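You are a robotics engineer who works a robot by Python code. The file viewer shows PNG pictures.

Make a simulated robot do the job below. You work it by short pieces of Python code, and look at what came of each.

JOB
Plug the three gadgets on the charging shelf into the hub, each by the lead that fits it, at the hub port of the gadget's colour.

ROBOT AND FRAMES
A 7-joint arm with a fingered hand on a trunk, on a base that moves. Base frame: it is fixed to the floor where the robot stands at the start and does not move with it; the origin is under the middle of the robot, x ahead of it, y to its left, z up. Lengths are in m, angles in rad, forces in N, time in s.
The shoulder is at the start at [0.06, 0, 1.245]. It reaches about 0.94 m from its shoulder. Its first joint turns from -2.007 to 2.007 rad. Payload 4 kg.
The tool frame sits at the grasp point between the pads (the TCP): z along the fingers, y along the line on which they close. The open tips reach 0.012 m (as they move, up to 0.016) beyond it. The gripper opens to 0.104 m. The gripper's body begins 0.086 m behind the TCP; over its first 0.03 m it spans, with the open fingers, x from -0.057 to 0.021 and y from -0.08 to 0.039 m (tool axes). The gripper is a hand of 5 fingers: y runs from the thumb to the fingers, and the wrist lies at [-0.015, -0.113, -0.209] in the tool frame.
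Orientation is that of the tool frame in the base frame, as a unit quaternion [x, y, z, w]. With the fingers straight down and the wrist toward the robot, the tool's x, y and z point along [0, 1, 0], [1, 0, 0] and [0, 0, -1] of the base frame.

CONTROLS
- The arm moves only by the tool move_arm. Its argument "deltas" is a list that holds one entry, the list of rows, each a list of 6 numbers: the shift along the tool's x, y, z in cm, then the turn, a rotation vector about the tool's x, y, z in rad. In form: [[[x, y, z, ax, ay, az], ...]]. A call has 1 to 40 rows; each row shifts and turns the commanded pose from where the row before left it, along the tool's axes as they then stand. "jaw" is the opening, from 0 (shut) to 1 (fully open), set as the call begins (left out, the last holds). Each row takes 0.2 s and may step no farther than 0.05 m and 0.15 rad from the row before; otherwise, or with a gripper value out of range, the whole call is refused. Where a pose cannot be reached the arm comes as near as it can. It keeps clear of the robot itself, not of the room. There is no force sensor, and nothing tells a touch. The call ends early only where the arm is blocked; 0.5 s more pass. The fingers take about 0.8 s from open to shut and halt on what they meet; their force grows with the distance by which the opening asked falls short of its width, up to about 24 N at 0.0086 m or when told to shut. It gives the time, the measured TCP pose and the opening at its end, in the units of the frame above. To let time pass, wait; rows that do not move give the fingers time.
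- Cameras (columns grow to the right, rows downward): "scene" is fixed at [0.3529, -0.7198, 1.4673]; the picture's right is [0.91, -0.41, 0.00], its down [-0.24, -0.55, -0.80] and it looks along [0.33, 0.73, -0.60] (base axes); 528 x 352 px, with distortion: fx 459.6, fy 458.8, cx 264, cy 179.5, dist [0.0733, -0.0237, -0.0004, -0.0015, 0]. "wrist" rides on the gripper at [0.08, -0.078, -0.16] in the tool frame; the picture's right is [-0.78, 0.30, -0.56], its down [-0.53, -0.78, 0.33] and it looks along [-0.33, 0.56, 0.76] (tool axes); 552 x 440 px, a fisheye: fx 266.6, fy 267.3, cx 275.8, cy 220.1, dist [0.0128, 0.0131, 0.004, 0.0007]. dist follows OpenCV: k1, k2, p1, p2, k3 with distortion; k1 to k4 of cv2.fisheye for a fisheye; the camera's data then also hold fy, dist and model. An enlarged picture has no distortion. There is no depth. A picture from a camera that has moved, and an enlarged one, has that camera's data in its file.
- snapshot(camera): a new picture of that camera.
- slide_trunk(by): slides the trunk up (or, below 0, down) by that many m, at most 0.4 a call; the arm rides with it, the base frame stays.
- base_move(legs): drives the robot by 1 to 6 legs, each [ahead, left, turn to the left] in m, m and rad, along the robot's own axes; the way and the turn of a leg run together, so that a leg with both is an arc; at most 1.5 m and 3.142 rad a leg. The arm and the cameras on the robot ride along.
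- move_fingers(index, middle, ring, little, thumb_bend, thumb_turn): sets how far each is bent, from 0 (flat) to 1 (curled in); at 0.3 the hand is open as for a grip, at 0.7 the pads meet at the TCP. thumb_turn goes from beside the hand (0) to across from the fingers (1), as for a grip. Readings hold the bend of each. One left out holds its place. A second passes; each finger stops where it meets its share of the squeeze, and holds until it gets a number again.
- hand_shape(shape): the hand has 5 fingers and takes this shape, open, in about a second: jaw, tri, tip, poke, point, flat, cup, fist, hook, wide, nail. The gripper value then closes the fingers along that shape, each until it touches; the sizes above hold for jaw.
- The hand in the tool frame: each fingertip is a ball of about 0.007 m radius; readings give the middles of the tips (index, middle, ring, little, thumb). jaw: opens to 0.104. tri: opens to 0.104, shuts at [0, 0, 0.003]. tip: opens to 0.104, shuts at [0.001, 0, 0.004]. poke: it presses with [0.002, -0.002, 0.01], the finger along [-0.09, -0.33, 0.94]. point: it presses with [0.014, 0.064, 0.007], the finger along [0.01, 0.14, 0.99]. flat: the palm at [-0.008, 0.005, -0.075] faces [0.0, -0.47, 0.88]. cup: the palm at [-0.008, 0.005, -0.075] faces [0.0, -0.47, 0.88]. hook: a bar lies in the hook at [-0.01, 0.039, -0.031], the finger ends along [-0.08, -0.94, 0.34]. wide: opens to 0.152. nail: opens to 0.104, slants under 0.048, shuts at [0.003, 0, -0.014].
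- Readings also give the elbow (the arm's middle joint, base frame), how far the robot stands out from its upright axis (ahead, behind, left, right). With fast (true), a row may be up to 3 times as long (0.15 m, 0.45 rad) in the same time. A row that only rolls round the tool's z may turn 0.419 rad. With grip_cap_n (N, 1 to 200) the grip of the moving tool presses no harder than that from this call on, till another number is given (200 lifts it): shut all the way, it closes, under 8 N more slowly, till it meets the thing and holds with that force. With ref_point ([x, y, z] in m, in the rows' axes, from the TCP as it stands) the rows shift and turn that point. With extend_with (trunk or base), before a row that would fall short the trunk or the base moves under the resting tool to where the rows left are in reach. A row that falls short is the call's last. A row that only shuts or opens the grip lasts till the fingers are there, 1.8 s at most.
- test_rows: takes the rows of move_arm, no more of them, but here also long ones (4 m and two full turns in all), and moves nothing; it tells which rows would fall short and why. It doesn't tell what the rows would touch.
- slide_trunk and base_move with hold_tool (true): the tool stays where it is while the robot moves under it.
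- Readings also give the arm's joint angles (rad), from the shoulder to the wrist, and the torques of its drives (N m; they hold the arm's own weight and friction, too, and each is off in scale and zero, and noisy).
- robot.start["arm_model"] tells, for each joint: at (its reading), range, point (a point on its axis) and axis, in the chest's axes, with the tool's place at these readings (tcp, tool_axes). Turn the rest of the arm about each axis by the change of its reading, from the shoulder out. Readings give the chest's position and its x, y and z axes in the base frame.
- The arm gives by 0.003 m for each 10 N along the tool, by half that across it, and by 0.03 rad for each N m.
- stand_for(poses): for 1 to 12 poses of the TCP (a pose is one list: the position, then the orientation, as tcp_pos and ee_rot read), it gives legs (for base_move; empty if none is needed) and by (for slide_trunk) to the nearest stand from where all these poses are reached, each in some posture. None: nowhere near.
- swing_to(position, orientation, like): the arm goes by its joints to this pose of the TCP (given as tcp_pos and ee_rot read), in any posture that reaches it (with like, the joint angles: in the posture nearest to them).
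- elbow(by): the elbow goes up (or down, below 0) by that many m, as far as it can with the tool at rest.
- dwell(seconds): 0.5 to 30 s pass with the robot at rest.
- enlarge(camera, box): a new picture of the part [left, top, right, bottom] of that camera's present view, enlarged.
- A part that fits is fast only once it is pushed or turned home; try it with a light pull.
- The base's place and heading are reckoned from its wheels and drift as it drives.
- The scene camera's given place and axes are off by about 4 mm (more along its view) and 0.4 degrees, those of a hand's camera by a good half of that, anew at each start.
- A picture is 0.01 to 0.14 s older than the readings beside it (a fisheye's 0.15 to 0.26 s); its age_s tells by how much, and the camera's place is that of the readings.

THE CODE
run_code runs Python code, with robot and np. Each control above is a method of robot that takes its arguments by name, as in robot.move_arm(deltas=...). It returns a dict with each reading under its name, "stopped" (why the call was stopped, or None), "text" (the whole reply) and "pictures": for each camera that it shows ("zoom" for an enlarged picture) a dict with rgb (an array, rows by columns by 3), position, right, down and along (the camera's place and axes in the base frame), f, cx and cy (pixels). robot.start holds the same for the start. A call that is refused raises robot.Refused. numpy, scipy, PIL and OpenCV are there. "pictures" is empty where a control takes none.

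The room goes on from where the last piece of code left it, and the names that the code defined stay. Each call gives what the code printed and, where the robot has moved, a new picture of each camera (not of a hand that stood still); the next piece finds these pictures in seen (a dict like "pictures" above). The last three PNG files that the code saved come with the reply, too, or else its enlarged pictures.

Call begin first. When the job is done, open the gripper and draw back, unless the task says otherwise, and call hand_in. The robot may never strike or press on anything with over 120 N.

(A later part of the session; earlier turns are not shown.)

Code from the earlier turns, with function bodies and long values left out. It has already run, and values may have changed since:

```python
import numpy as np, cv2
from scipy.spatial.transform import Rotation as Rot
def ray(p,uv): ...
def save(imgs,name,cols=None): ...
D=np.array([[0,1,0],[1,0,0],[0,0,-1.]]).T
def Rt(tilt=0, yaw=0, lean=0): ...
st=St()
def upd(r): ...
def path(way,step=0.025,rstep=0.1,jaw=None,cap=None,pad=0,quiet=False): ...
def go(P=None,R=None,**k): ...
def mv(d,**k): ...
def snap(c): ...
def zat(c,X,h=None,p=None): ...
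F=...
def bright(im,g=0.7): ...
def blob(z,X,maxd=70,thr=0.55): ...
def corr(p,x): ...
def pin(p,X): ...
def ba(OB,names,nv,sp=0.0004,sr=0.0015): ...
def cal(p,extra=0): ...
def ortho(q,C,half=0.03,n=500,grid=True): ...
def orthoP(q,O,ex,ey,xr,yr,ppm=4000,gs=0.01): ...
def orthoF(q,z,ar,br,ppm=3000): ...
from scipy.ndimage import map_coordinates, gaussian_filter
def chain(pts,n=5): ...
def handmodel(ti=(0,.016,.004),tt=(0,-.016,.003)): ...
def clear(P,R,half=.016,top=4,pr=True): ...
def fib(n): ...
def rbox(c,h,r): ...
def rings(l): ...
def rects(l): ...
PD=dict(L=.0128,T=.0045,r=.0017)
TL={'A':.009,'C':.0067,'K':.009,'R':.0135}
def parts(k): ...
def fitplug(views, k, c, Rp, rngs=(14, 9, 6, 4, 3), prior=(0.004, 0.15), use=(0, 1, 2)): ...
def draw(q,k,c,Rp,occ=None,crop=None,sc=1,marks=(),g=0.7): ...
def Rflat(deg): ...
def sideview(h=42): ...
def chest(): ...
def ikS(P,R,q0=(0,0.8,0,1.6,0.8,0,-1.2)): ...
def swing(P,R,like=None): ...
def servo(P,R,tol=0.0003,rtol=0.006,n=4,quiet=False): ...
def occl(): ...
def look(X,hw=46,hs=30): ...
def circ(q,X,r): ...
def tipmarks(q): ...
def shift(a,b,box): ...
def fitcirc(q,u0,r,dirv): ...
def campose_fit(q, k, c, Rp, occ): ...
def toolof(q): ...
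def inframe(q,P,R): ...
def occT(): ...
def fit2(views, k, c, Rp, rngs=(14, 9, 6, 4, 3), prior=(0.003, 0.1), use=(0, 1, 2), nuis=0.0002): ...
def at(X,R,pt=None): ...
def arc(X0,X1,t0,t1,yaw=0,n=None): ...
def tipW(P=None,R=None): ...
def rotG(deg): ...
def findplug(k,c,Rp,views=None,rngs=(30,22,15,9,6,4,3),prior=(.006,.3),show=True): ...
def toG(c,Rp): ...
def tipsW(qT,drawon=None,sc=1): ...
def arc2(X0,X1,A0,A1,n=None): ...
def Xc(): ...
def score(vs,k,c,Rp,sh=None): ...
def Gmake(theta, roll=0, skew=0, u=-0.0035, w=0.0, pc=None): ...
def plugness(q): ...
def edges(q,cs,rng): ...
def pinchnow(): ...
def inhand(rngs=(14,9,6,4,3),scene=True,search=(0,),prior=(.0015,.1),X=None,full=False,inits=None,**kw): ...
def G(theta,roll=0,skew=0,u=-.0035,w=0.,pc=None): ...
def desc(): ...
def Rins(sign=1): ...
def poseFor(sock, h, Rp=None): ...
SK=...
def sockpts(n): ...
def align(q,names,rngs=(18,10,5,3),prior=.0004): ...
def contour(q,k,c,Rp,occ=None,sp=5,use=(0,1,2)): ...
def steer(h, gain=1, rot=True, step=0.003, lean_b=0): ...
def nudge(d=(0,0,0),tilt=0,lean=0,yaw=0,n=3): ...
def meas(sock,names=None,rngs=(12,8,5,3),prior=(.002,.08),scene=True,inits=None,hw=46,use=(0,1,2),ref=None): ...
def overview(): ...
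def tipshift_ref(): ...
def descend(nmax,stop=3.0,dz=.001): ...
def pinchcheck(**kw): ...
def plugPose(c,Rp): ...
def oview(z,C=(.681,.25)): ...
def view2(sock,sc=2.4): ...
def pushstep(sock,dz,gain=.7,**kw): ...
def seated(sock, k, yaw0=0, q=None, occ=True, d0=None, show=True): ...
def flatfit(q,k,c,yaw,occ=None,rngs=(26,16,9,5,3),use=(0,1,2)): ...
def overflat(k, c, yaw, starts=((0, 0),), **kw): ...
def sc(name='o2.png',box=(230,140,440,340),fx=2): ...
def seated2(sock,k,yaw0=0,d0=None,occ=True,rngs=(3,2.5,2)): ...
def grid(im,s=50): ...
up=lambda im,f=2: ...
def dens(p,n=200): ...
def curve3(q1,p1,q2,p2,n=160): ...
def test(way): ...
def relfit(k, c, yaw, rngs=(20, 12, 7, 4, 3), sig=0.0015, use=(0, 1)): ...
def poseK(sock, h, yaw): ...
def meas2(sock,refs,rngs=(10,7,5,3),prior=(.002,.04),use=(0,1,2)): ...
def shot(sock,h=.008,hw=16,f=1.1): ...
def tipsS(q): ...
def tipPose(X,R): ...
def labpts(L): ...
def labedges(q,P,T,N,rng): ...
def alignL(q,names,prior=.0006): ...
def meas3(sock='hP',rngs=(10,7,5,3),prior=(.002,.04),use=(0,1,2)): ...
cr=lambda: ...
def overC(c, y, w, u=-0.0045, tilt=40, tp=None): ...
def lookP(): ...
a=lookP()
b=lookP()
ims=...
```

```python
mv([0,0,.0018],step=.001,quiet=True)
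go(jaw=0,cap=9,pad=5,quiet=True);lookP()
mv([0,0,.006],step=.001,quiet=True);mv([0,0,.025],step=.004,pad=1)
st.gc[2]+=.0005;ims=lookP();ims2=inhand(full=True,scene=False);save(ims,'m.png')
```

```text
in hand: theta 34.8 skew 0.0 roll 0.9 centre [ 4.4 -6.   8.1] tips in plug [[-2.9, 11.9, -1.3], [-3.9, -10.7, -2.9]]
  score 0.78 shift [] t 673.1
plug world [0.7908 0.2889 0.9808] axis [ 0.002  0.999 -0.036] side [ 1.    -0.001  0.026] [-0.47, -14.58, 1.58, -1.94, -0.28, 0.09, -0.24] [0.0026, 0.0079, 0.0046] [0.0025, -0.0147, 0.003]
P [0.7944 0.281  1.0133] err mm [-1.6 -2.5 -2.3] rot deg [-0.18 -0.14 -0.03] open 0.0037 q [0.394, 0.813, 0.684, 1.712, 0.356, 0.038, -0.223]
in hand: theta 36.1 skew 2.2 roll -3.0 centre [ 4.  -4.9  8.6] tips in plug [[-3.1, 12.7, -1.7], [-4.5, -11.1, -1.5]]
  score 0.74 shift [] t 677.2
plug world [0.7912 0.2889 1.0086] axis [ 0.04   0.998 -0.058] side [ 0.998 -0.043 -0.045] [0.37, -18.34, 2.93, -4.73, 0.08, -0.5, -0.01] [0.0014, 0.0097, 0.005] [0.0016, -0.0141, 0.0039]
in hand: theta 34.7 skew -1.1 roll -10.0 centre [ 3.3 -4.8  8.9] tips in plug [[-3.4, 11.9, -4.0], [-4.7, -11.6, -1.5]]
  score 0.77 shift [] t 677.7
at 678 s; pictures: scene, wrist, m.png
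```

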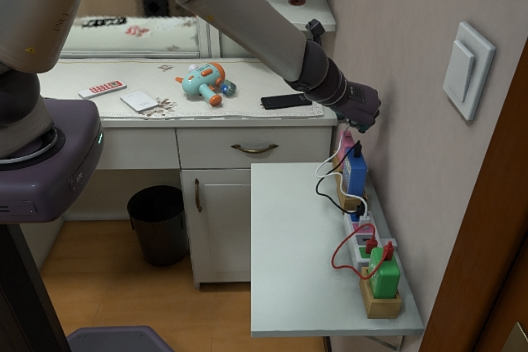

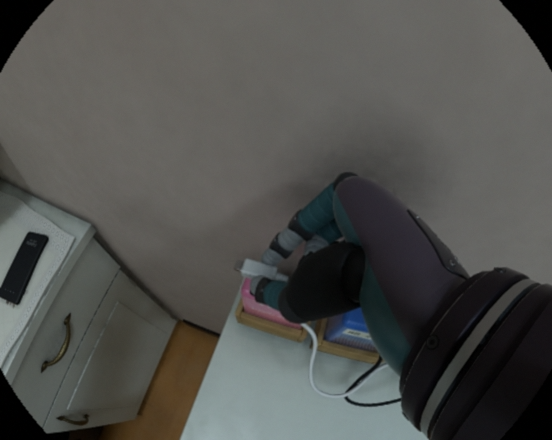

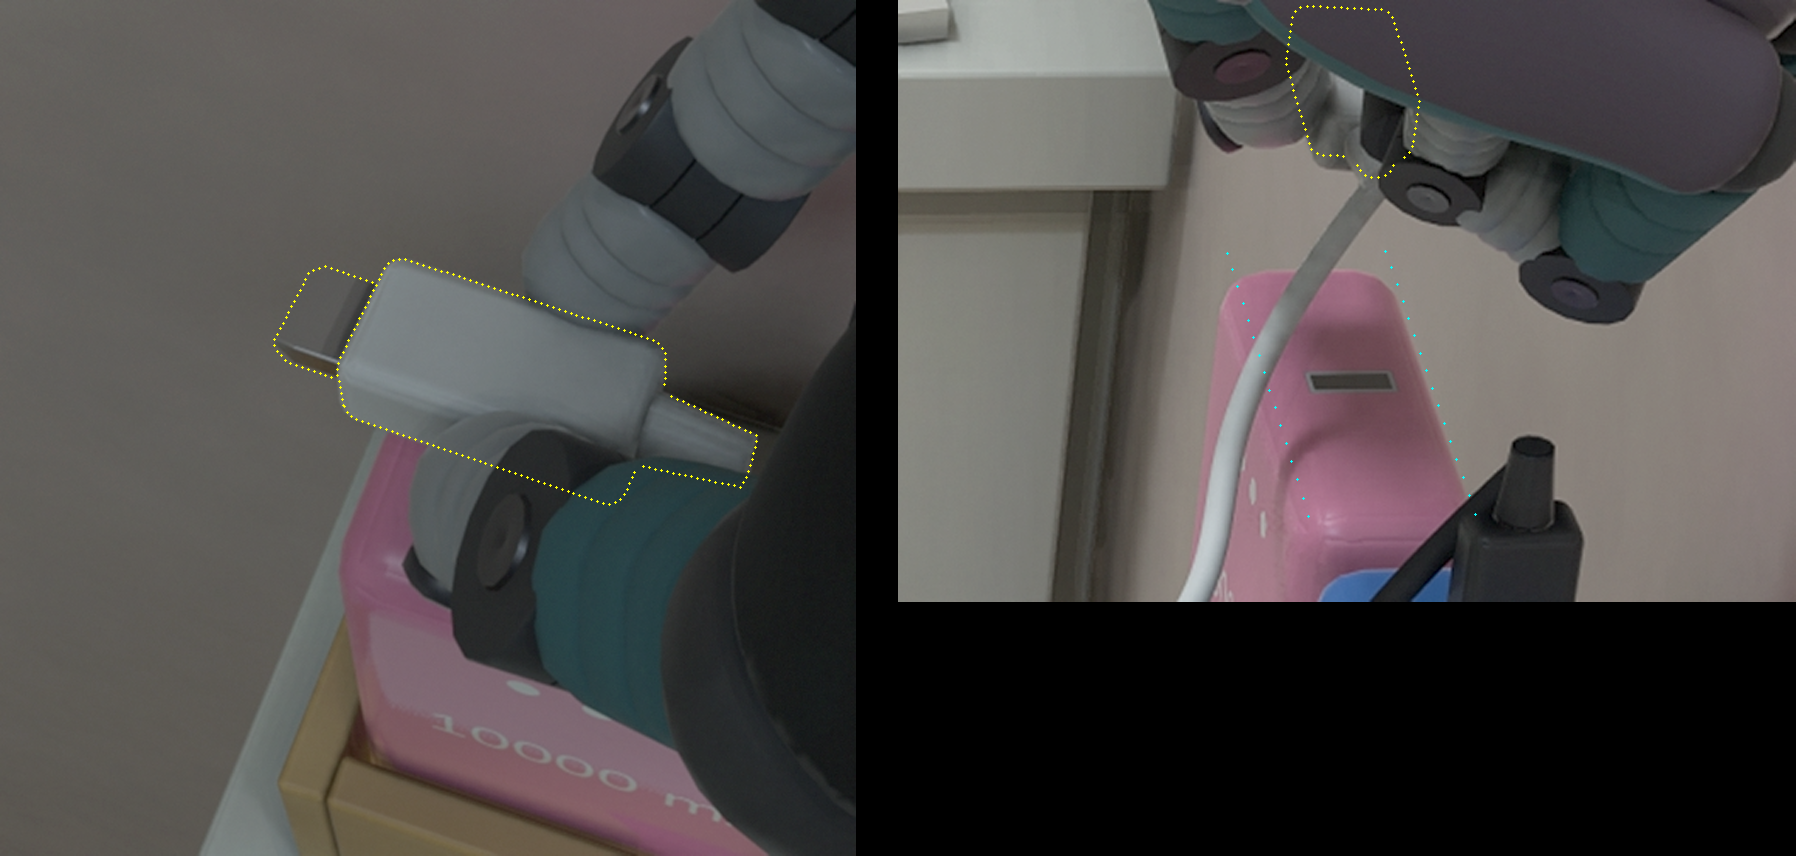

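```python
st.gc,st.gR=G(35,roll=-4,skew=.5,u=-.004,w=-.0022);st.gc[1]=-.0049;st.sign=1
Pf,Rf=poseFor('sP',-.0067);print(Pf,Rot.from_matrix(Rf@D.T).as_euler('ZXY',degrees=True));clear(Pf,Rf,.0115,5)
X1=np.array([.78,.285,1.04]);W=[(at(X1,Rt(20)),Rt(20))]+arc2(X1,[.782,.275,1.035],(20,0),(-55,0),n=16);test([W[0],W[8],W[-1],(Pf,Rf)])
path(W,step=.01,rstep=.09,pad=1);print(st.r['elbow'])
ims=inhand(search=(0,-6,6),full=True);save(ims,'m.png');sc(box=(230,60,440,260))
```

```text
[0.7959 0.2758 0.9975] [  4.714  -54.9969   0.8717]
 clear [(11.3, 'thumb', 'pink'), (12.0, 'index', 'pink'), (12.1, 'mid', 'wall'), (16.7, 'index', 'wall'), (16.9, 'ring', 'wall')]
every row is in reach
fingertips at the last pose, as now bent (base frame): [[0.847, -0.063, 0.991], [0.85, -0.017, 1.033], [0.846, -0.019, 1.052], [0.844, -0.021, 1.064], [0.825, -0.054, 0.993]]
P [0.7823 0.2778 1.0369] err mm [-1.8 -0.3 -1. ] rot deg [-0.19 -0.05 -0.09] open 0.0053 q [-1.19, 1.192, -1.026, 1.318, -0.243, 0.829, 0.503]
[0.4743, 0.2452, 1.3005]
in hand: theta 34.4 skew -3.5 roll -2.8 centre [ 3.5 -5.6  9.1] tips in plug [[-4.4, 12.1, -3.1], [-4.2, -10.9, -3.0]]
  score 0.85 shift [array([ 0. , -0.4, -0.2])] t 682.8
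at 683 s; pictures: scene, wrist, m.png, o2.png
```

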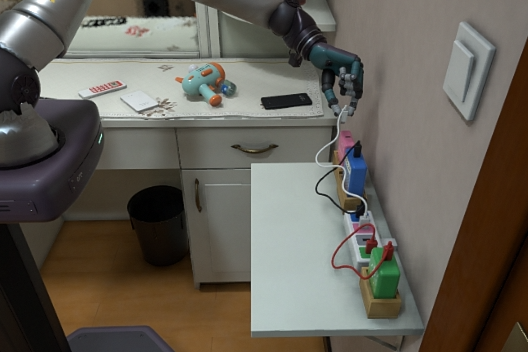

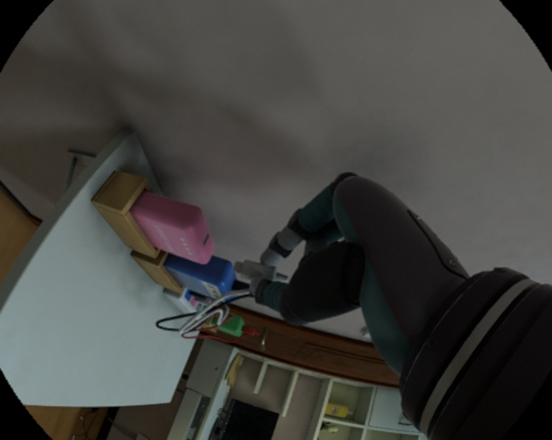

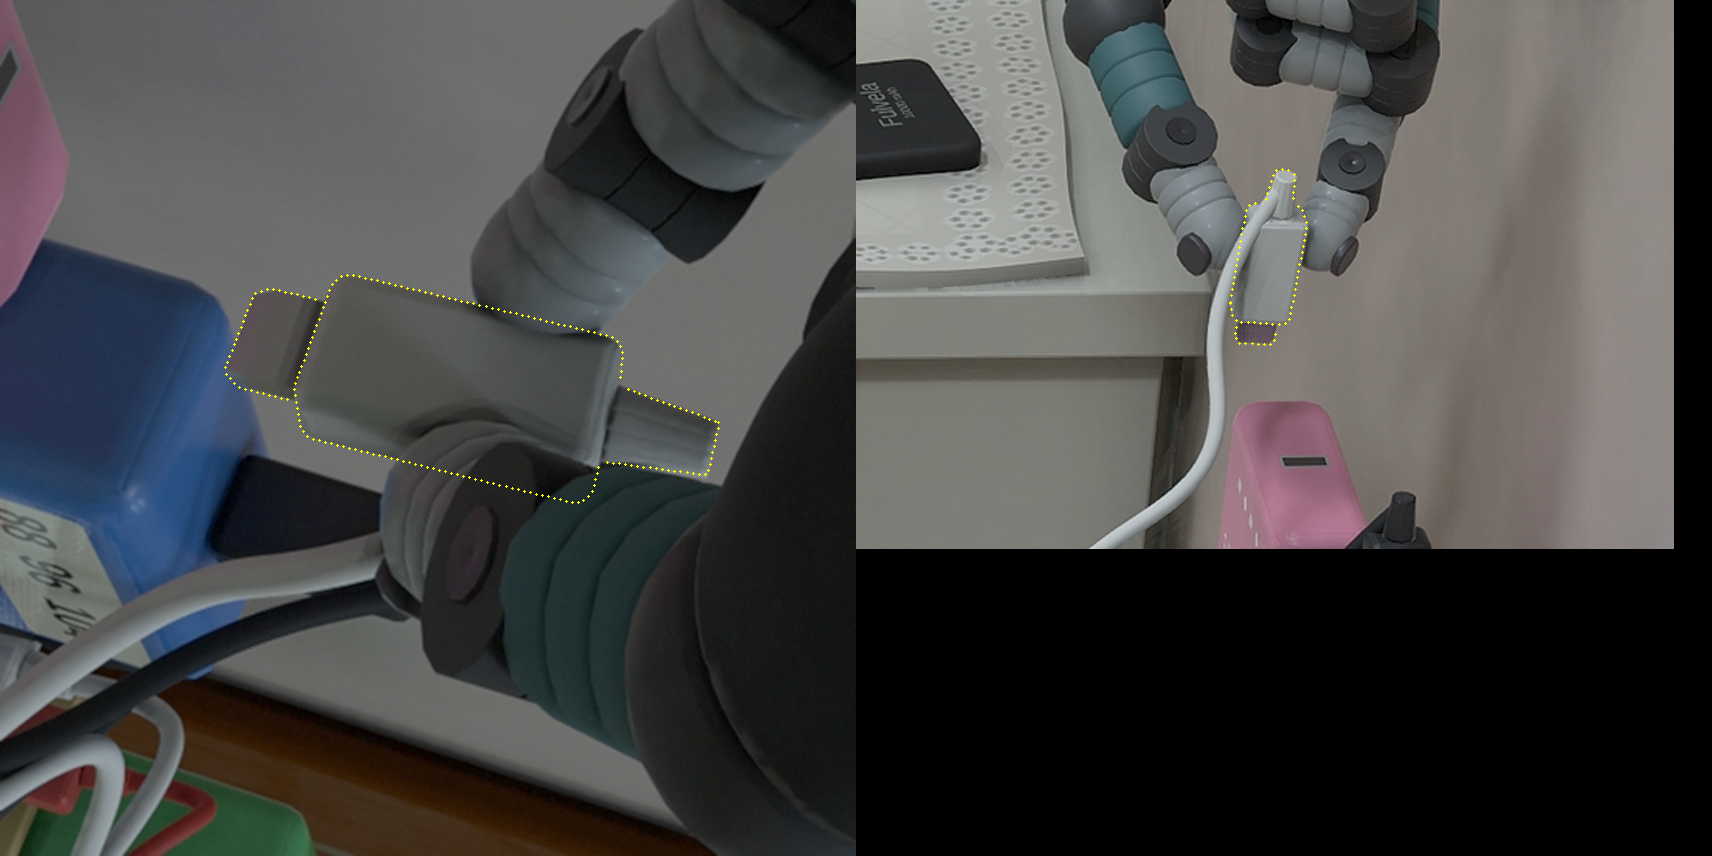

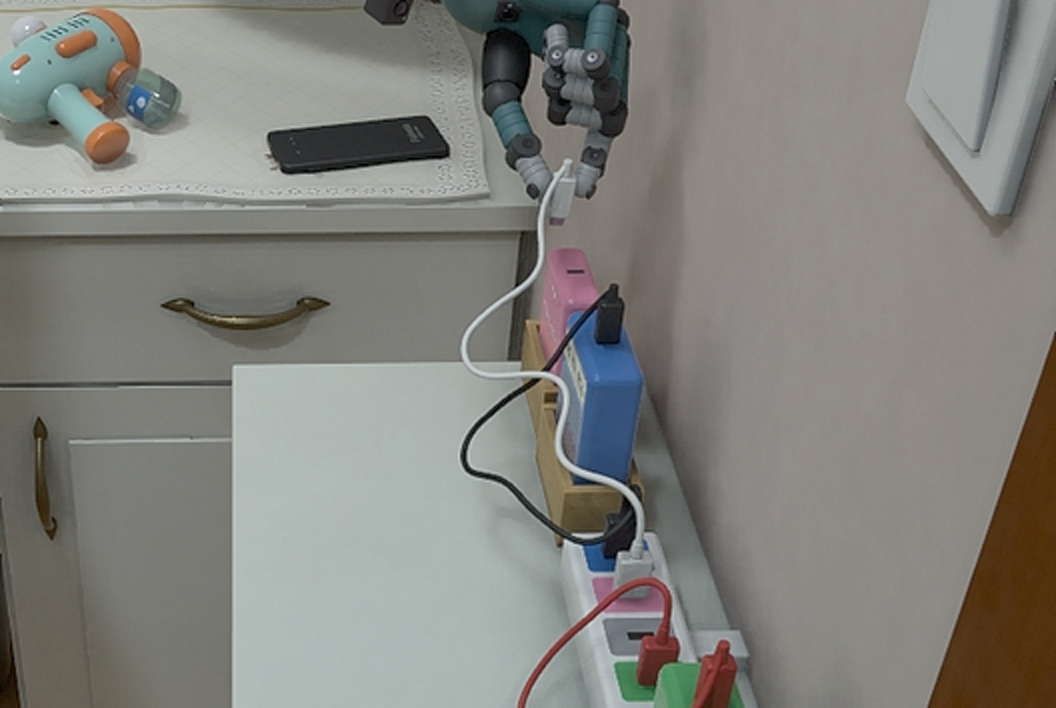

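```python
Pf,Rf=poseFor('sP',.012);print(Rot.from_matrix(Rf@D.T).as_euler('ZXY',degrees=True));clear(*poseFor('sP',-.008),.0115,3)
go(Pf,Rf,step=.005,rstep=.03,pad=1)
ims=meas('sP',names=['sP'],rngs=(14,10,7,5,3));save(view2('sP'),'m.png');print(st.r['joint torques'],SK['sP'])
```

```text
[ -2.2564 -55.4025  -6.0981]
 clear [(9.9, 'thumb', 'pink'), (12.3, 'index', 'pink'), (13.5, 'mid', 'wall')]
P [0.7937 0.274  1.0144] err mm [-2.4 -2.2 -2.4] rot deg [-0.17  0.01 -0.11] open 0.0055 q [-1.206, 1.258, -1.052, 1.349, -0.255, 0.726, 0.581]
tip-socket mm [-2.01 -2.68  9.9 ] lean a,b [-0.5  0.8] yaw -0.6 | score 0.85 cam shift [-0.  -0.3  0.8] n 37 open 0.0055 cmd z 1.0168 real z 1.0150
in hand: theta 33.7 skew -4.0 roll -3.3 centre [ 3.1 -5.1 10.3] tips in plug [[-4.7, 11.4, -4.5], [-4.3, -11.6, -4.2]]
[0.27, -21.44, -5.83, -2.6, -0.98, 0.24, 0.07] (0.0094, 0.0035)
at 685 s; pictures: scene, wrist, m.png
```

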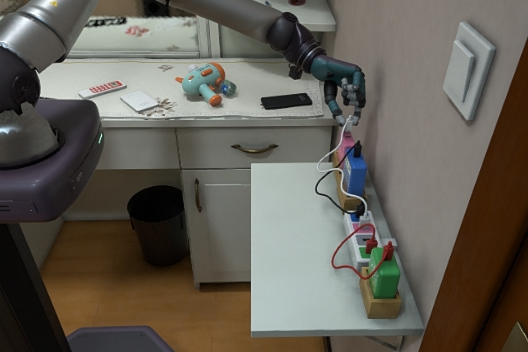

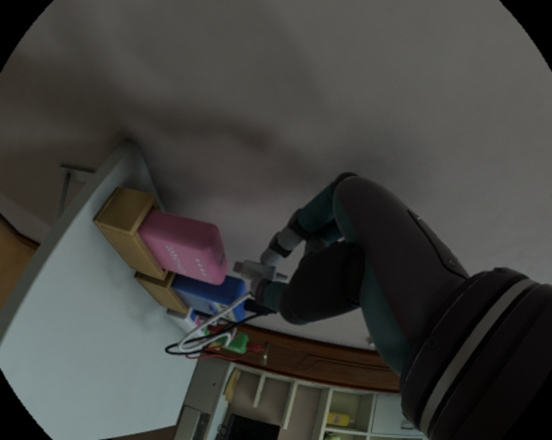

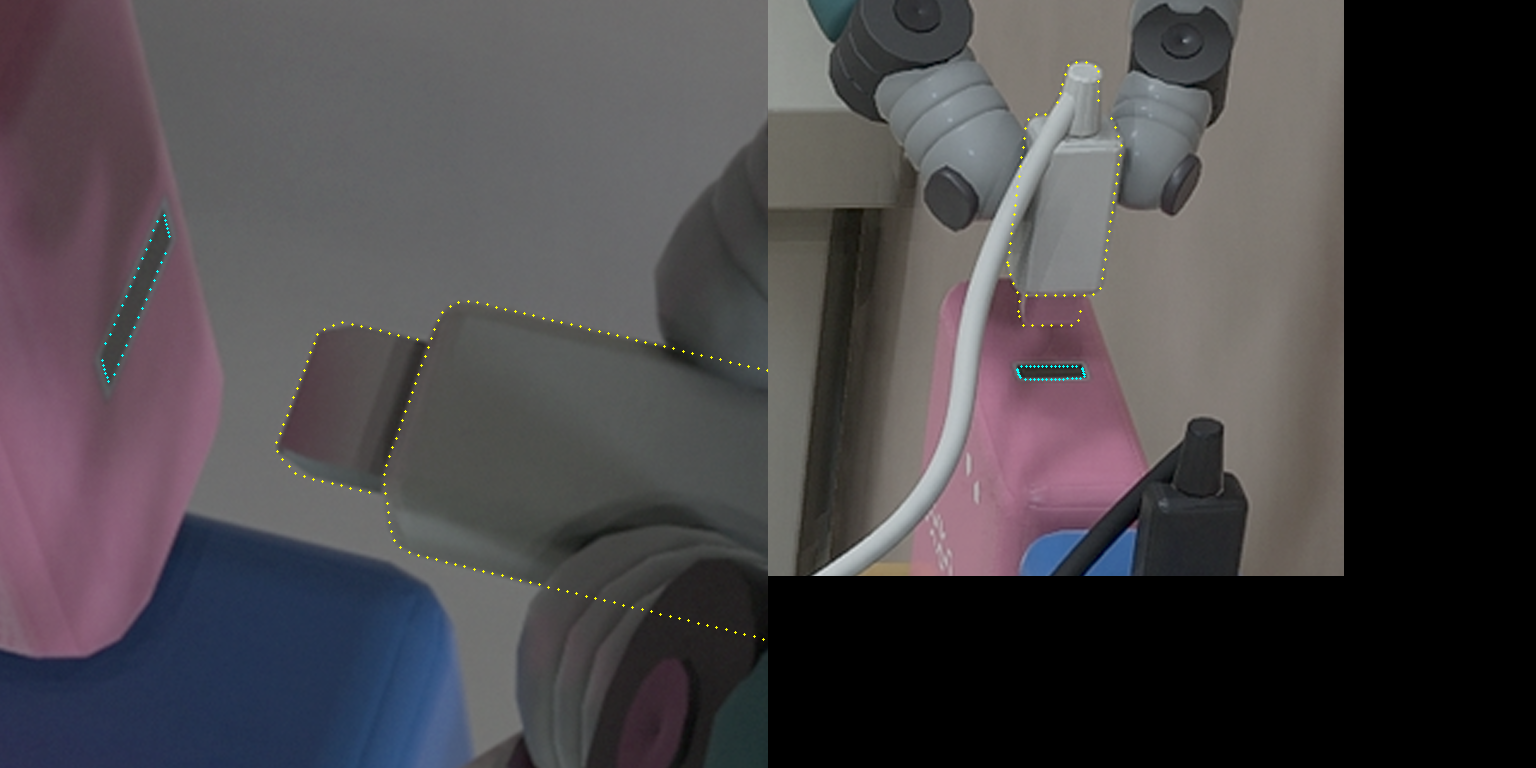

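```python
steer(.0045);ims=meas('sP',names=['sP'],rngs=(12,8,5,3));save(view2('sP'),'m0.png')
steer(.0015,rot=False,gain=.9);ims=meas('sP',names=['sP'],rngs=(10,7,5,3));save(view2('sP'),'m.png');print(st.r['joint torques'])
```

```text
tip-socket mm [ 1.01 -1.11  2.13] lean a,b [ 0.6 -0.9] yaw -1.5 | score 0.80 cam shift [0. 0. 0.] n 0 open 0.0055 cmd z 1.0114 real z 1.0072
in hand: theta 34.3 skew -3.8 roll -4.5 centre [ 2.9 -5.1 10.5] tips in plug [[-4.7, 11.3, -4.9], [-4.4, -11.7, -4.1]]
tip-socket mm [0.64 1.75 3.6 ] lean a,b [ 0.4 -0.4] yaw -0.5 | score 0.85 cam shift [0. 0. 0.] n 0 open 0.0055 cmd z 1.0107 real z 1.0085
in hand: theta 33.8 skew -4.0 roll -3.7 centre [ 3.2 -5.3  9.9] tips in plug [[-4.6, 11.7, -4.1], [-4.2, -11.4, -3.6]]
[0.41, -21.3, -5.8, -2.32, -1.01, 0.23, 0.07]
at 687 s; pictures: scene, wrist, m0.png, m.png
```

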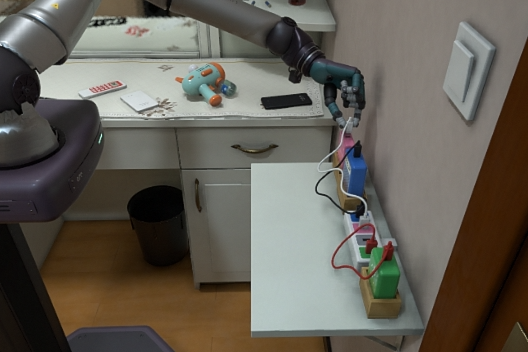

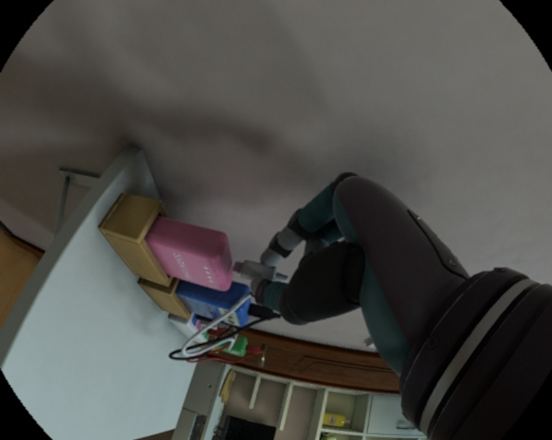

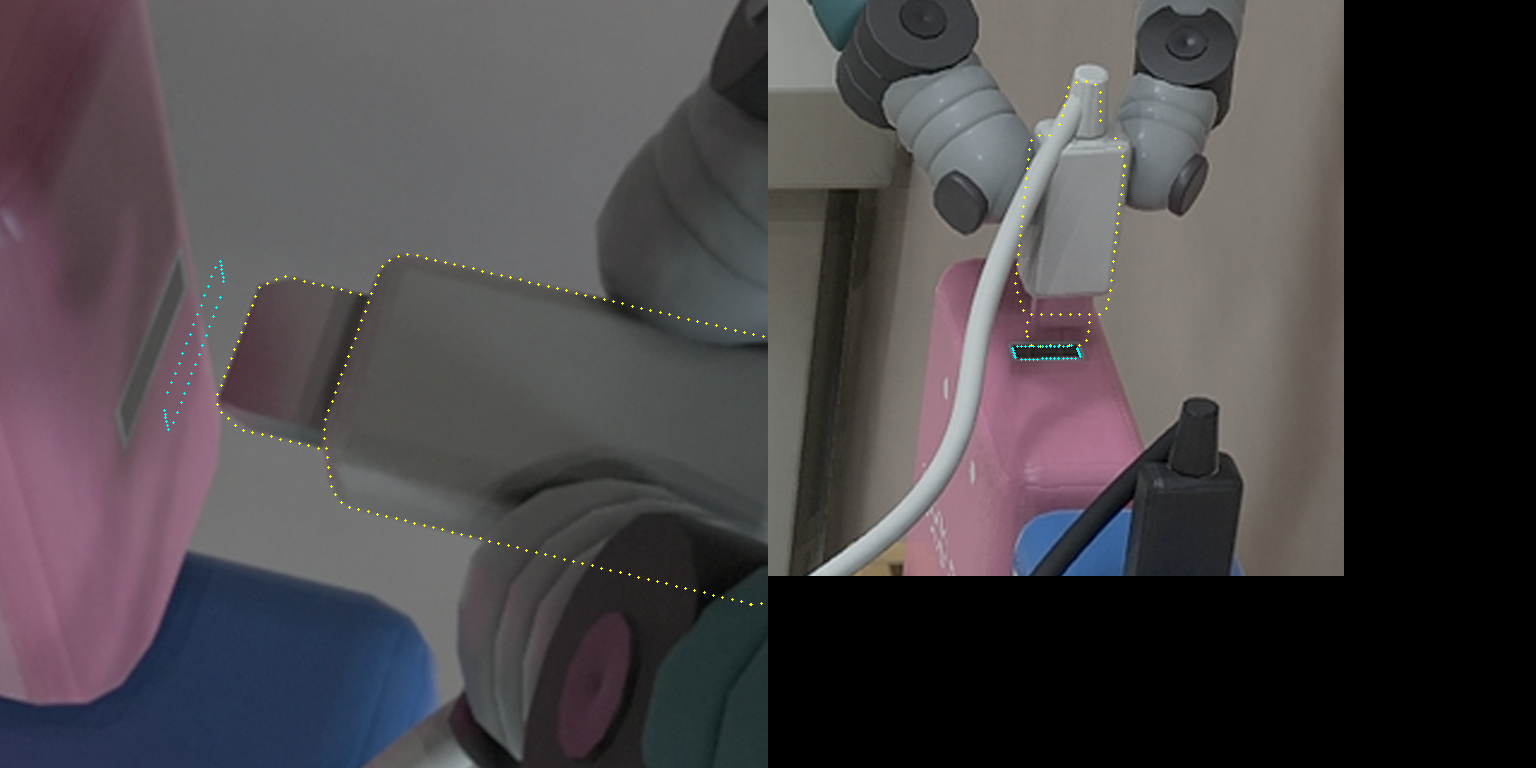

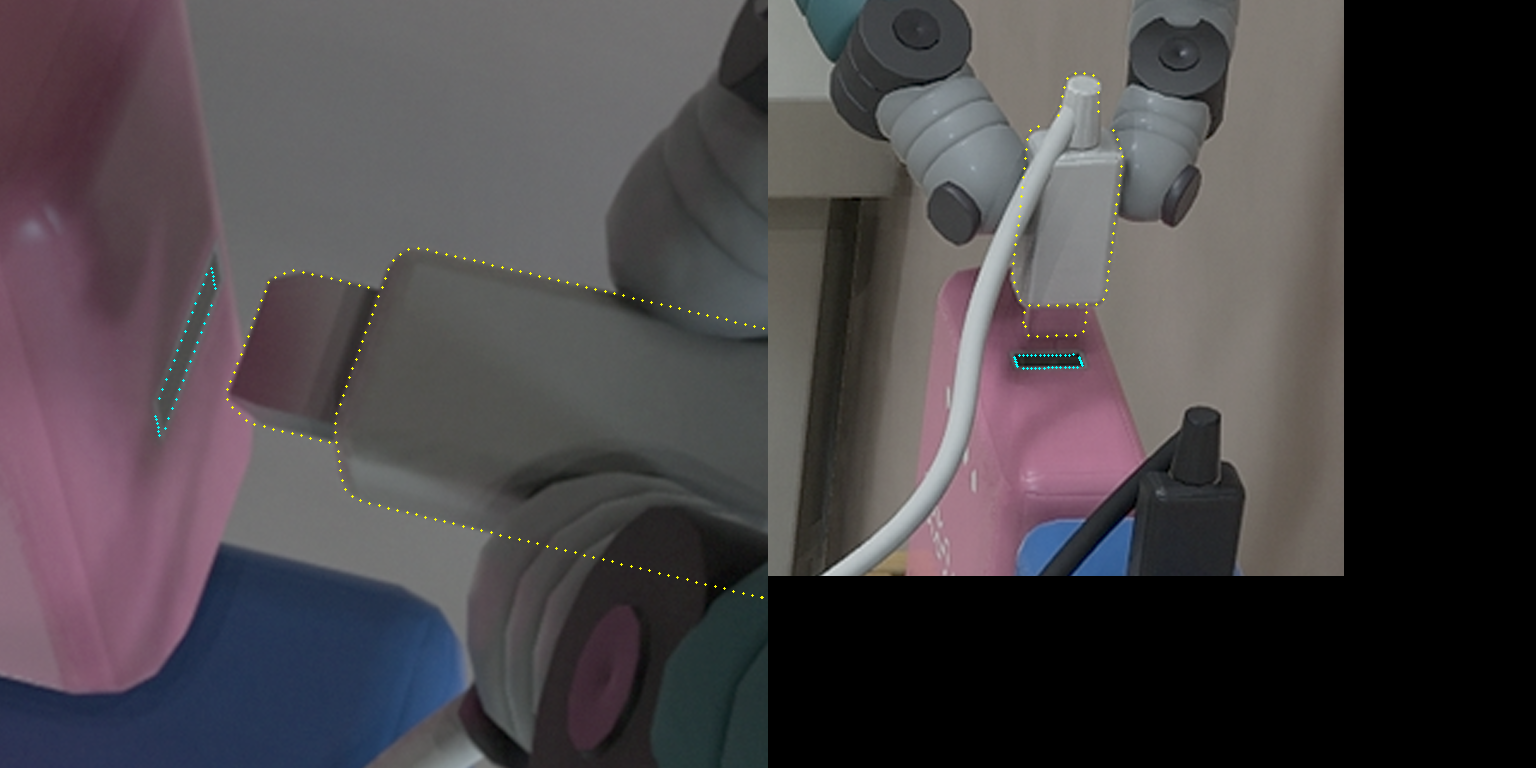

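```python
def alignC(q,n='sP',rim=.00045,hide=None):
    g=gaussian_filter(q['rgb'].astype(float),(.8,.8,0));ch=(g[...,0]-g[...,1])/(g[...,0]+g[...,1]+1)
    P,T,N=sockpts(n);P=P+N*rim;u=pin(q,P);tg=pin(q,P+1e-4*T)-u;tg/=np.linalg.norm(tg,axis=1)[:,None];nn=np.stack([tg[:,1],-tg[:,0]],1);nn*=np.sign(((pin(q,P+1e-4*N)-u)*nn).sum(1))[:,None]
    w=np.where(np.abs(N[:,0])>.5,1.5,1.)
    def S(d):
        a=u+d+1.8*nn;b=u+d-1.8*nn;return (w*np.clip(map_coordinates(ch,a.T[::-1],order=1)-map_coordinates(ch,b.T[::-1],order=1),-.02,.1)).sum()/w.sum()
    best=max(((S(np.array([x,y])),x,y) for x in range(-32,33) for y in range(-32,33)));d=np.array(best[1:],float)
    best=max(((S(d+[x,y]),x,y) for x in np.arange(-1,1.1,.2) for y in np.arange(-1,1.1,.2)));d+=best[1:]
    o,dr=ray(q,pin(q,F[n])+d);v=F[n]-o;x=v-dr*(v@dr);q=dict(q);q['position']=q['position']+x;return q,x,round(best[0],3)
def meas4(sock='sP',rngs=(10,7,5,3),prior=(.002,.04),use=(0,1,2),al=alignC):
    upd(robot.dwell(seconds=.5));X=st.P+st.R@(st.gc+.012*st.gR[:,0]);pw=snap('wrist')
    qw=cal(zat('wrist',X,46,pw));qs=cal(zat('scene',X,30));qw,x,n=al(qw)
    P,R=toolof(qw);o=occT();o=np.c_[P+o[:,:3]@R.T,o[:,3]];vs=[(qw,o,0),(qs,o,0)];best=None
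    d=qw['along']
    for s0 in(0,-.002,.002):
        c,Rp,sh,e=fit2(vs,st.k,P+R@st.gc+s0*d,R@st.gR,rngs,prior,use=use);s=score(vs,st.k,c,Rp)
        if best is None or s>best[0]+.01: best=(s,c,Rp)
    s,c,Rp=best
    st.gc=R.T@(c-P);st.gR=R.T@Rp;st.wc,st.wR,st.wP,st.wRt=c,Rp,P,R;st.vsW=[qw,qs];st.score=s
    st.tip=c+(PD['L']+TL[st.k])*Rp[:,0]-F[sock];u=Rp[:,0];v=Rp[:,1]
    print(f'tip-socket mm {(1000*st.tip).round(2)} lean a,b {np.degrees(np.arcsin(u[:2])).round(1)} yaw {np.degrees(np.arctan(v[1]/v[0])):.1f} | score {s:.2f} cam shift {(1000*x).round(1)} n {n} open {st.r["opening"]} cmd z {st.cP[2]:.4f} real z {P[2]:.4f}',st.r['joint torques']);desc()
meas4();meas4();save(view2('sP'),'m.png')
```

```text
tip-socket mm [0.18 1.28 3.56] lean a,b [ 0.1 -0. ] yaw -0.5 | score 0.86 cam shift [-0.7 -0.3 -0.1] n 0.091 open 0.0055 cmd z 1.0107 real z 1.0085 [0.44, -21.32, -5.83, -2.41, -0.99, 0.22, 0.07]
in hand: theta 33.3 skew -4.2 roll -3.7 centre [ 3.  -5.2 10.2] tips in plug [[-4.6, 11.5, -4.5], [-4.1, -11.6, -4.0]]
tip-socket mm [0.16 1.19 3.55] lean a,b [0.1 0. ] yaw -0.3 | score 0.85 cam shift [-0.7 -0.3 -0.1] n 0.091 open 0.0055 cmd z 1.0107 real z 1.0085 [0.3, -21.45, -5.77, -2.37, -1.0, 0.21, 0.05]
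in hand: theta 33.3 skew -4.3 roll -3.5 centre [ 3.  -5.1 10.3] tips in plug [[-4.7, 11.5, -4.5], [-4.1, -11.6, -4.1]]
at 688 s; pictures: scene, wrist, m.png
```

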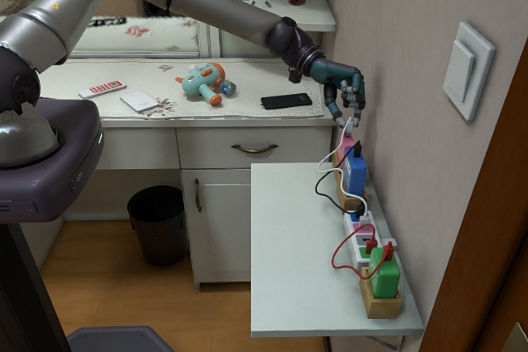

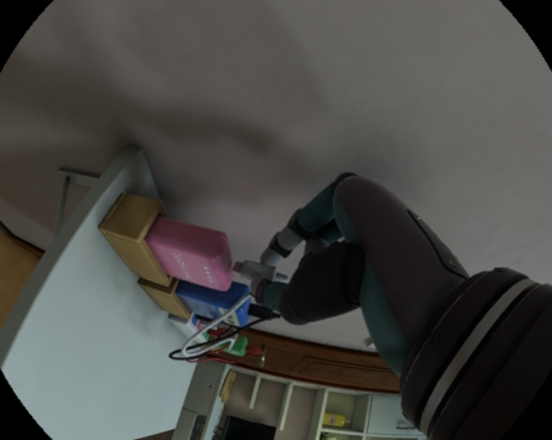

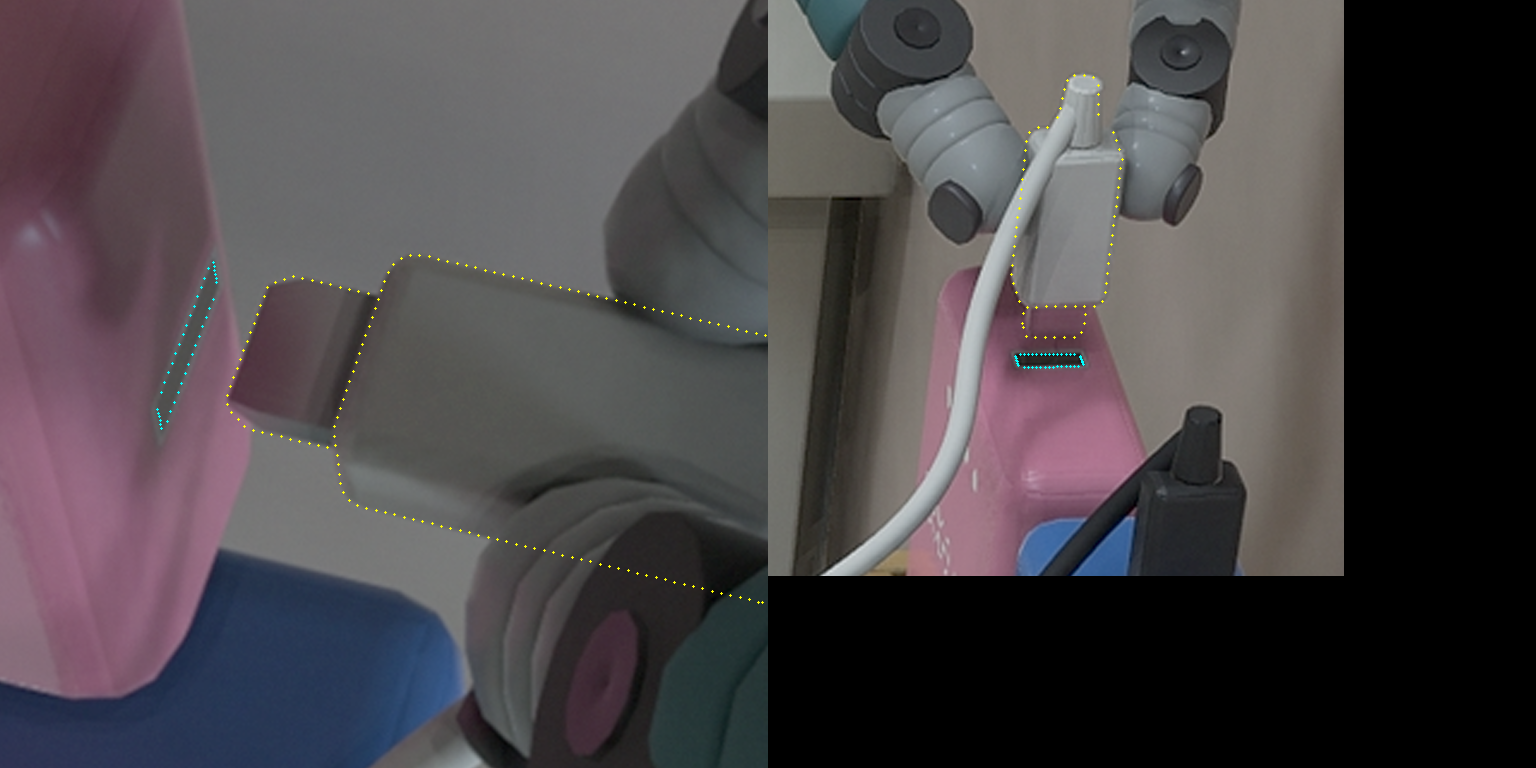

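```python
nudge((-.15,-1.1,-2.2),n=4);meas4();save(view2('sP'),'m.png')
```

```text
tip-socket mm [ 0.48 -0.3   2.55] lean a,b [ 0.4 -1. ] yaw -0.1 | score 0.85 cam shift [-0.2 -0.5  1.6] n 0.085 open 0.0055 cmd z 1.0085 real z 1.0076 [0.32, -21.48, -5.78, -2.5, -1.01, 0.24, 0.08]
in hand: theta 34.3 skew -3.8 roll -3.2 centre [ 3.  -5.  10.6] tips in plug [[-4.8, 11.4, -4.6], [-4.5, -11.7, -4.4]]
at 690 s; pictures: scene, wrist, m.png
```

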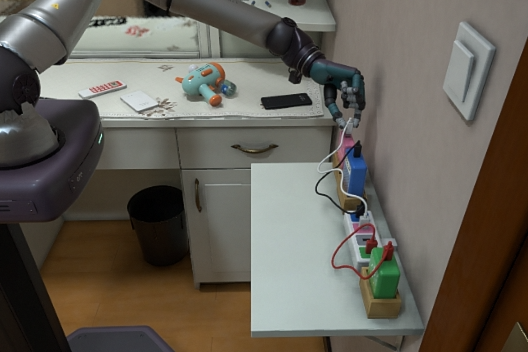

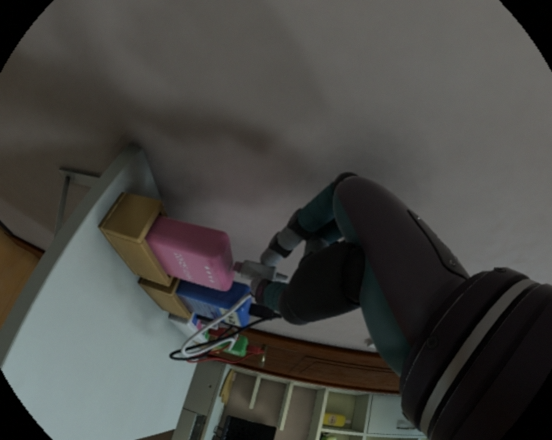

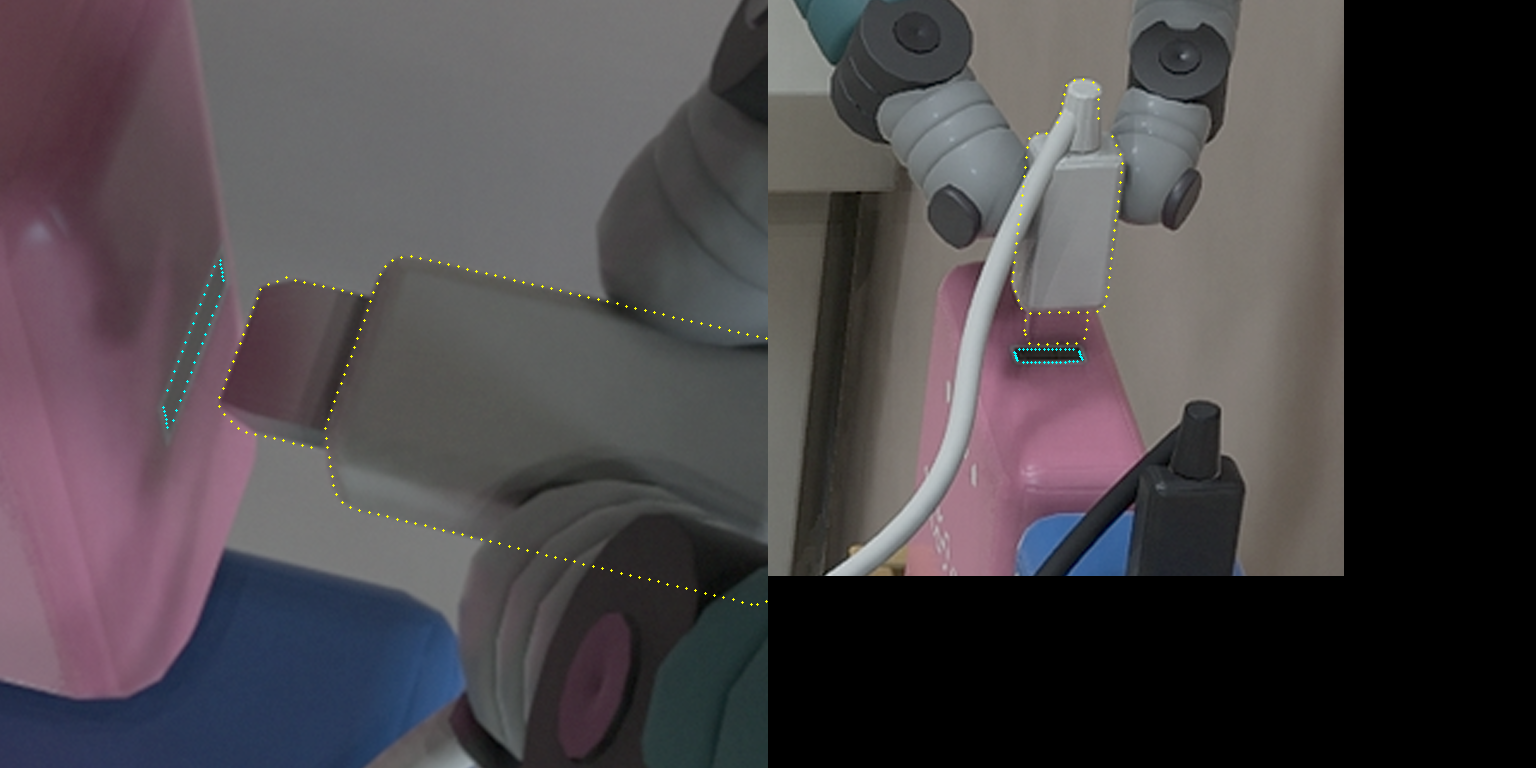

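```python
def close2():
    qw,qs=st.vsW;u=pin(qw,F['sP']).astype(int);a=up(bright(qw['rgb'])[max(0,u[1]-100):u[1]+100,max(0,u[0]-80):u[0]+120],3.5)
    u=pin(qs,F['sP']).astype(int);b=up(bright(qs['rgb'])[u[1]-60:u[1]+30,u[0]-45:u[0]+45],7.7);return [a,b]
nudge((-.6,.1,-2.0),n=4);meas4();save(view2('sP'),'m.png');save(close2(),'m2.png')
```

```text
tip-socket mm [-1.05  0.13  0.24] lean a,b [-0.8 -0.6] yaw 0.1 | score 0.85 cam shift [-0.4 -0.5  1.5] n 0.076 open 0.0055 cmd z 1.0065 real z 1.0048 [0.56, -20.61, -5.32, -2.09, -0.68, 0.23, 0.12]
in hand: theta 34.0 skew -5.0 roll -3.0 centre [ 2.6 -5.  10.1] tips in plug [[-4.5, 11.4, -4.5], [-4.2, -11.8, -3.4]]
at 691 s; pictures: scene, wrist, m.png, m2.png
```

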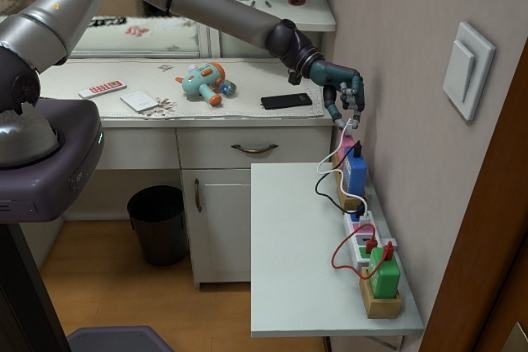

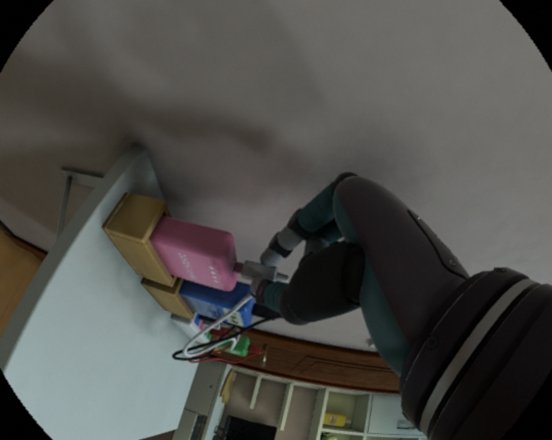

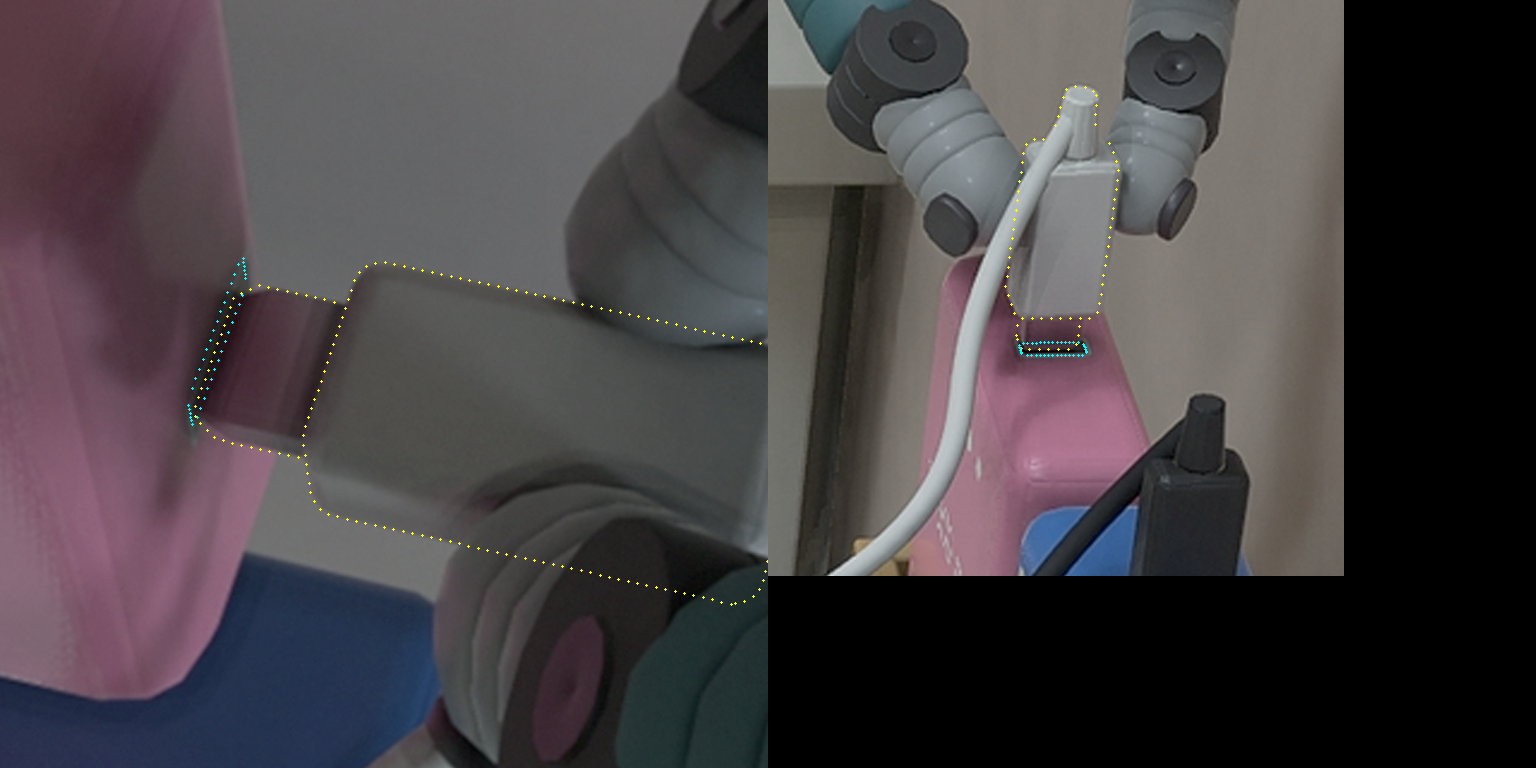

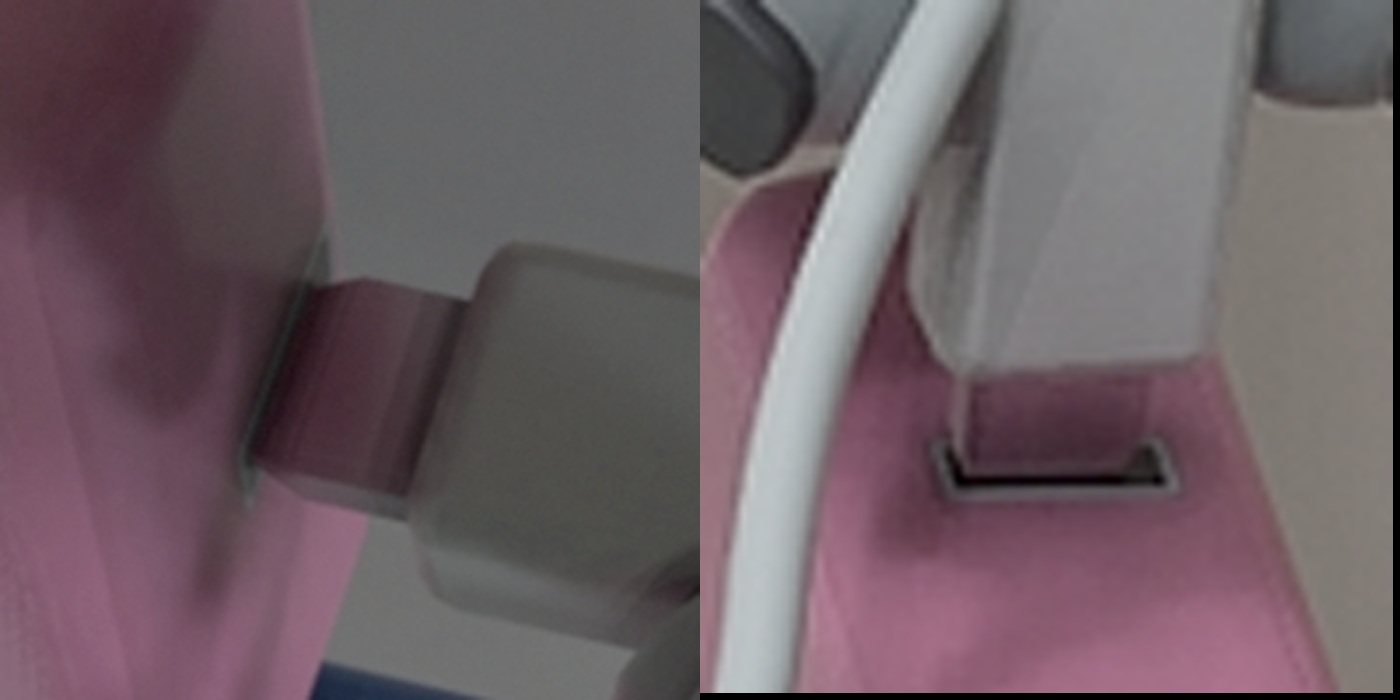

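```python
st.zmin=F['sP'][2]-.0005
nudge((.5,0,-2.0),n=4);meas4();save(view2('sP'),'m.png');save(close2(),'m2.png')
```

```text
tip-socket mm [-1.24  0.34 -0.31] lean a,b [-1.7  0.3] yaw -0.9 | score 0.85 cam shift [-0.9 -0.7  1.1] n 0.067 open 0.0036 cmd z 1.0045 real z 1.0037 [0.53, -20.74, -5.25, -1.94, -0.69, 0.3, 0.12]
in hand: theta 33.0 skew -6.0 roll -4.0 centre [ 1.8 -5.1 10.3] tips in plug [[-3.7, 11.8, -4.3], [-3.4, -11.8, -3.8]]
at 693 s; pictures: scene, wrist, m.png, m2.png
```

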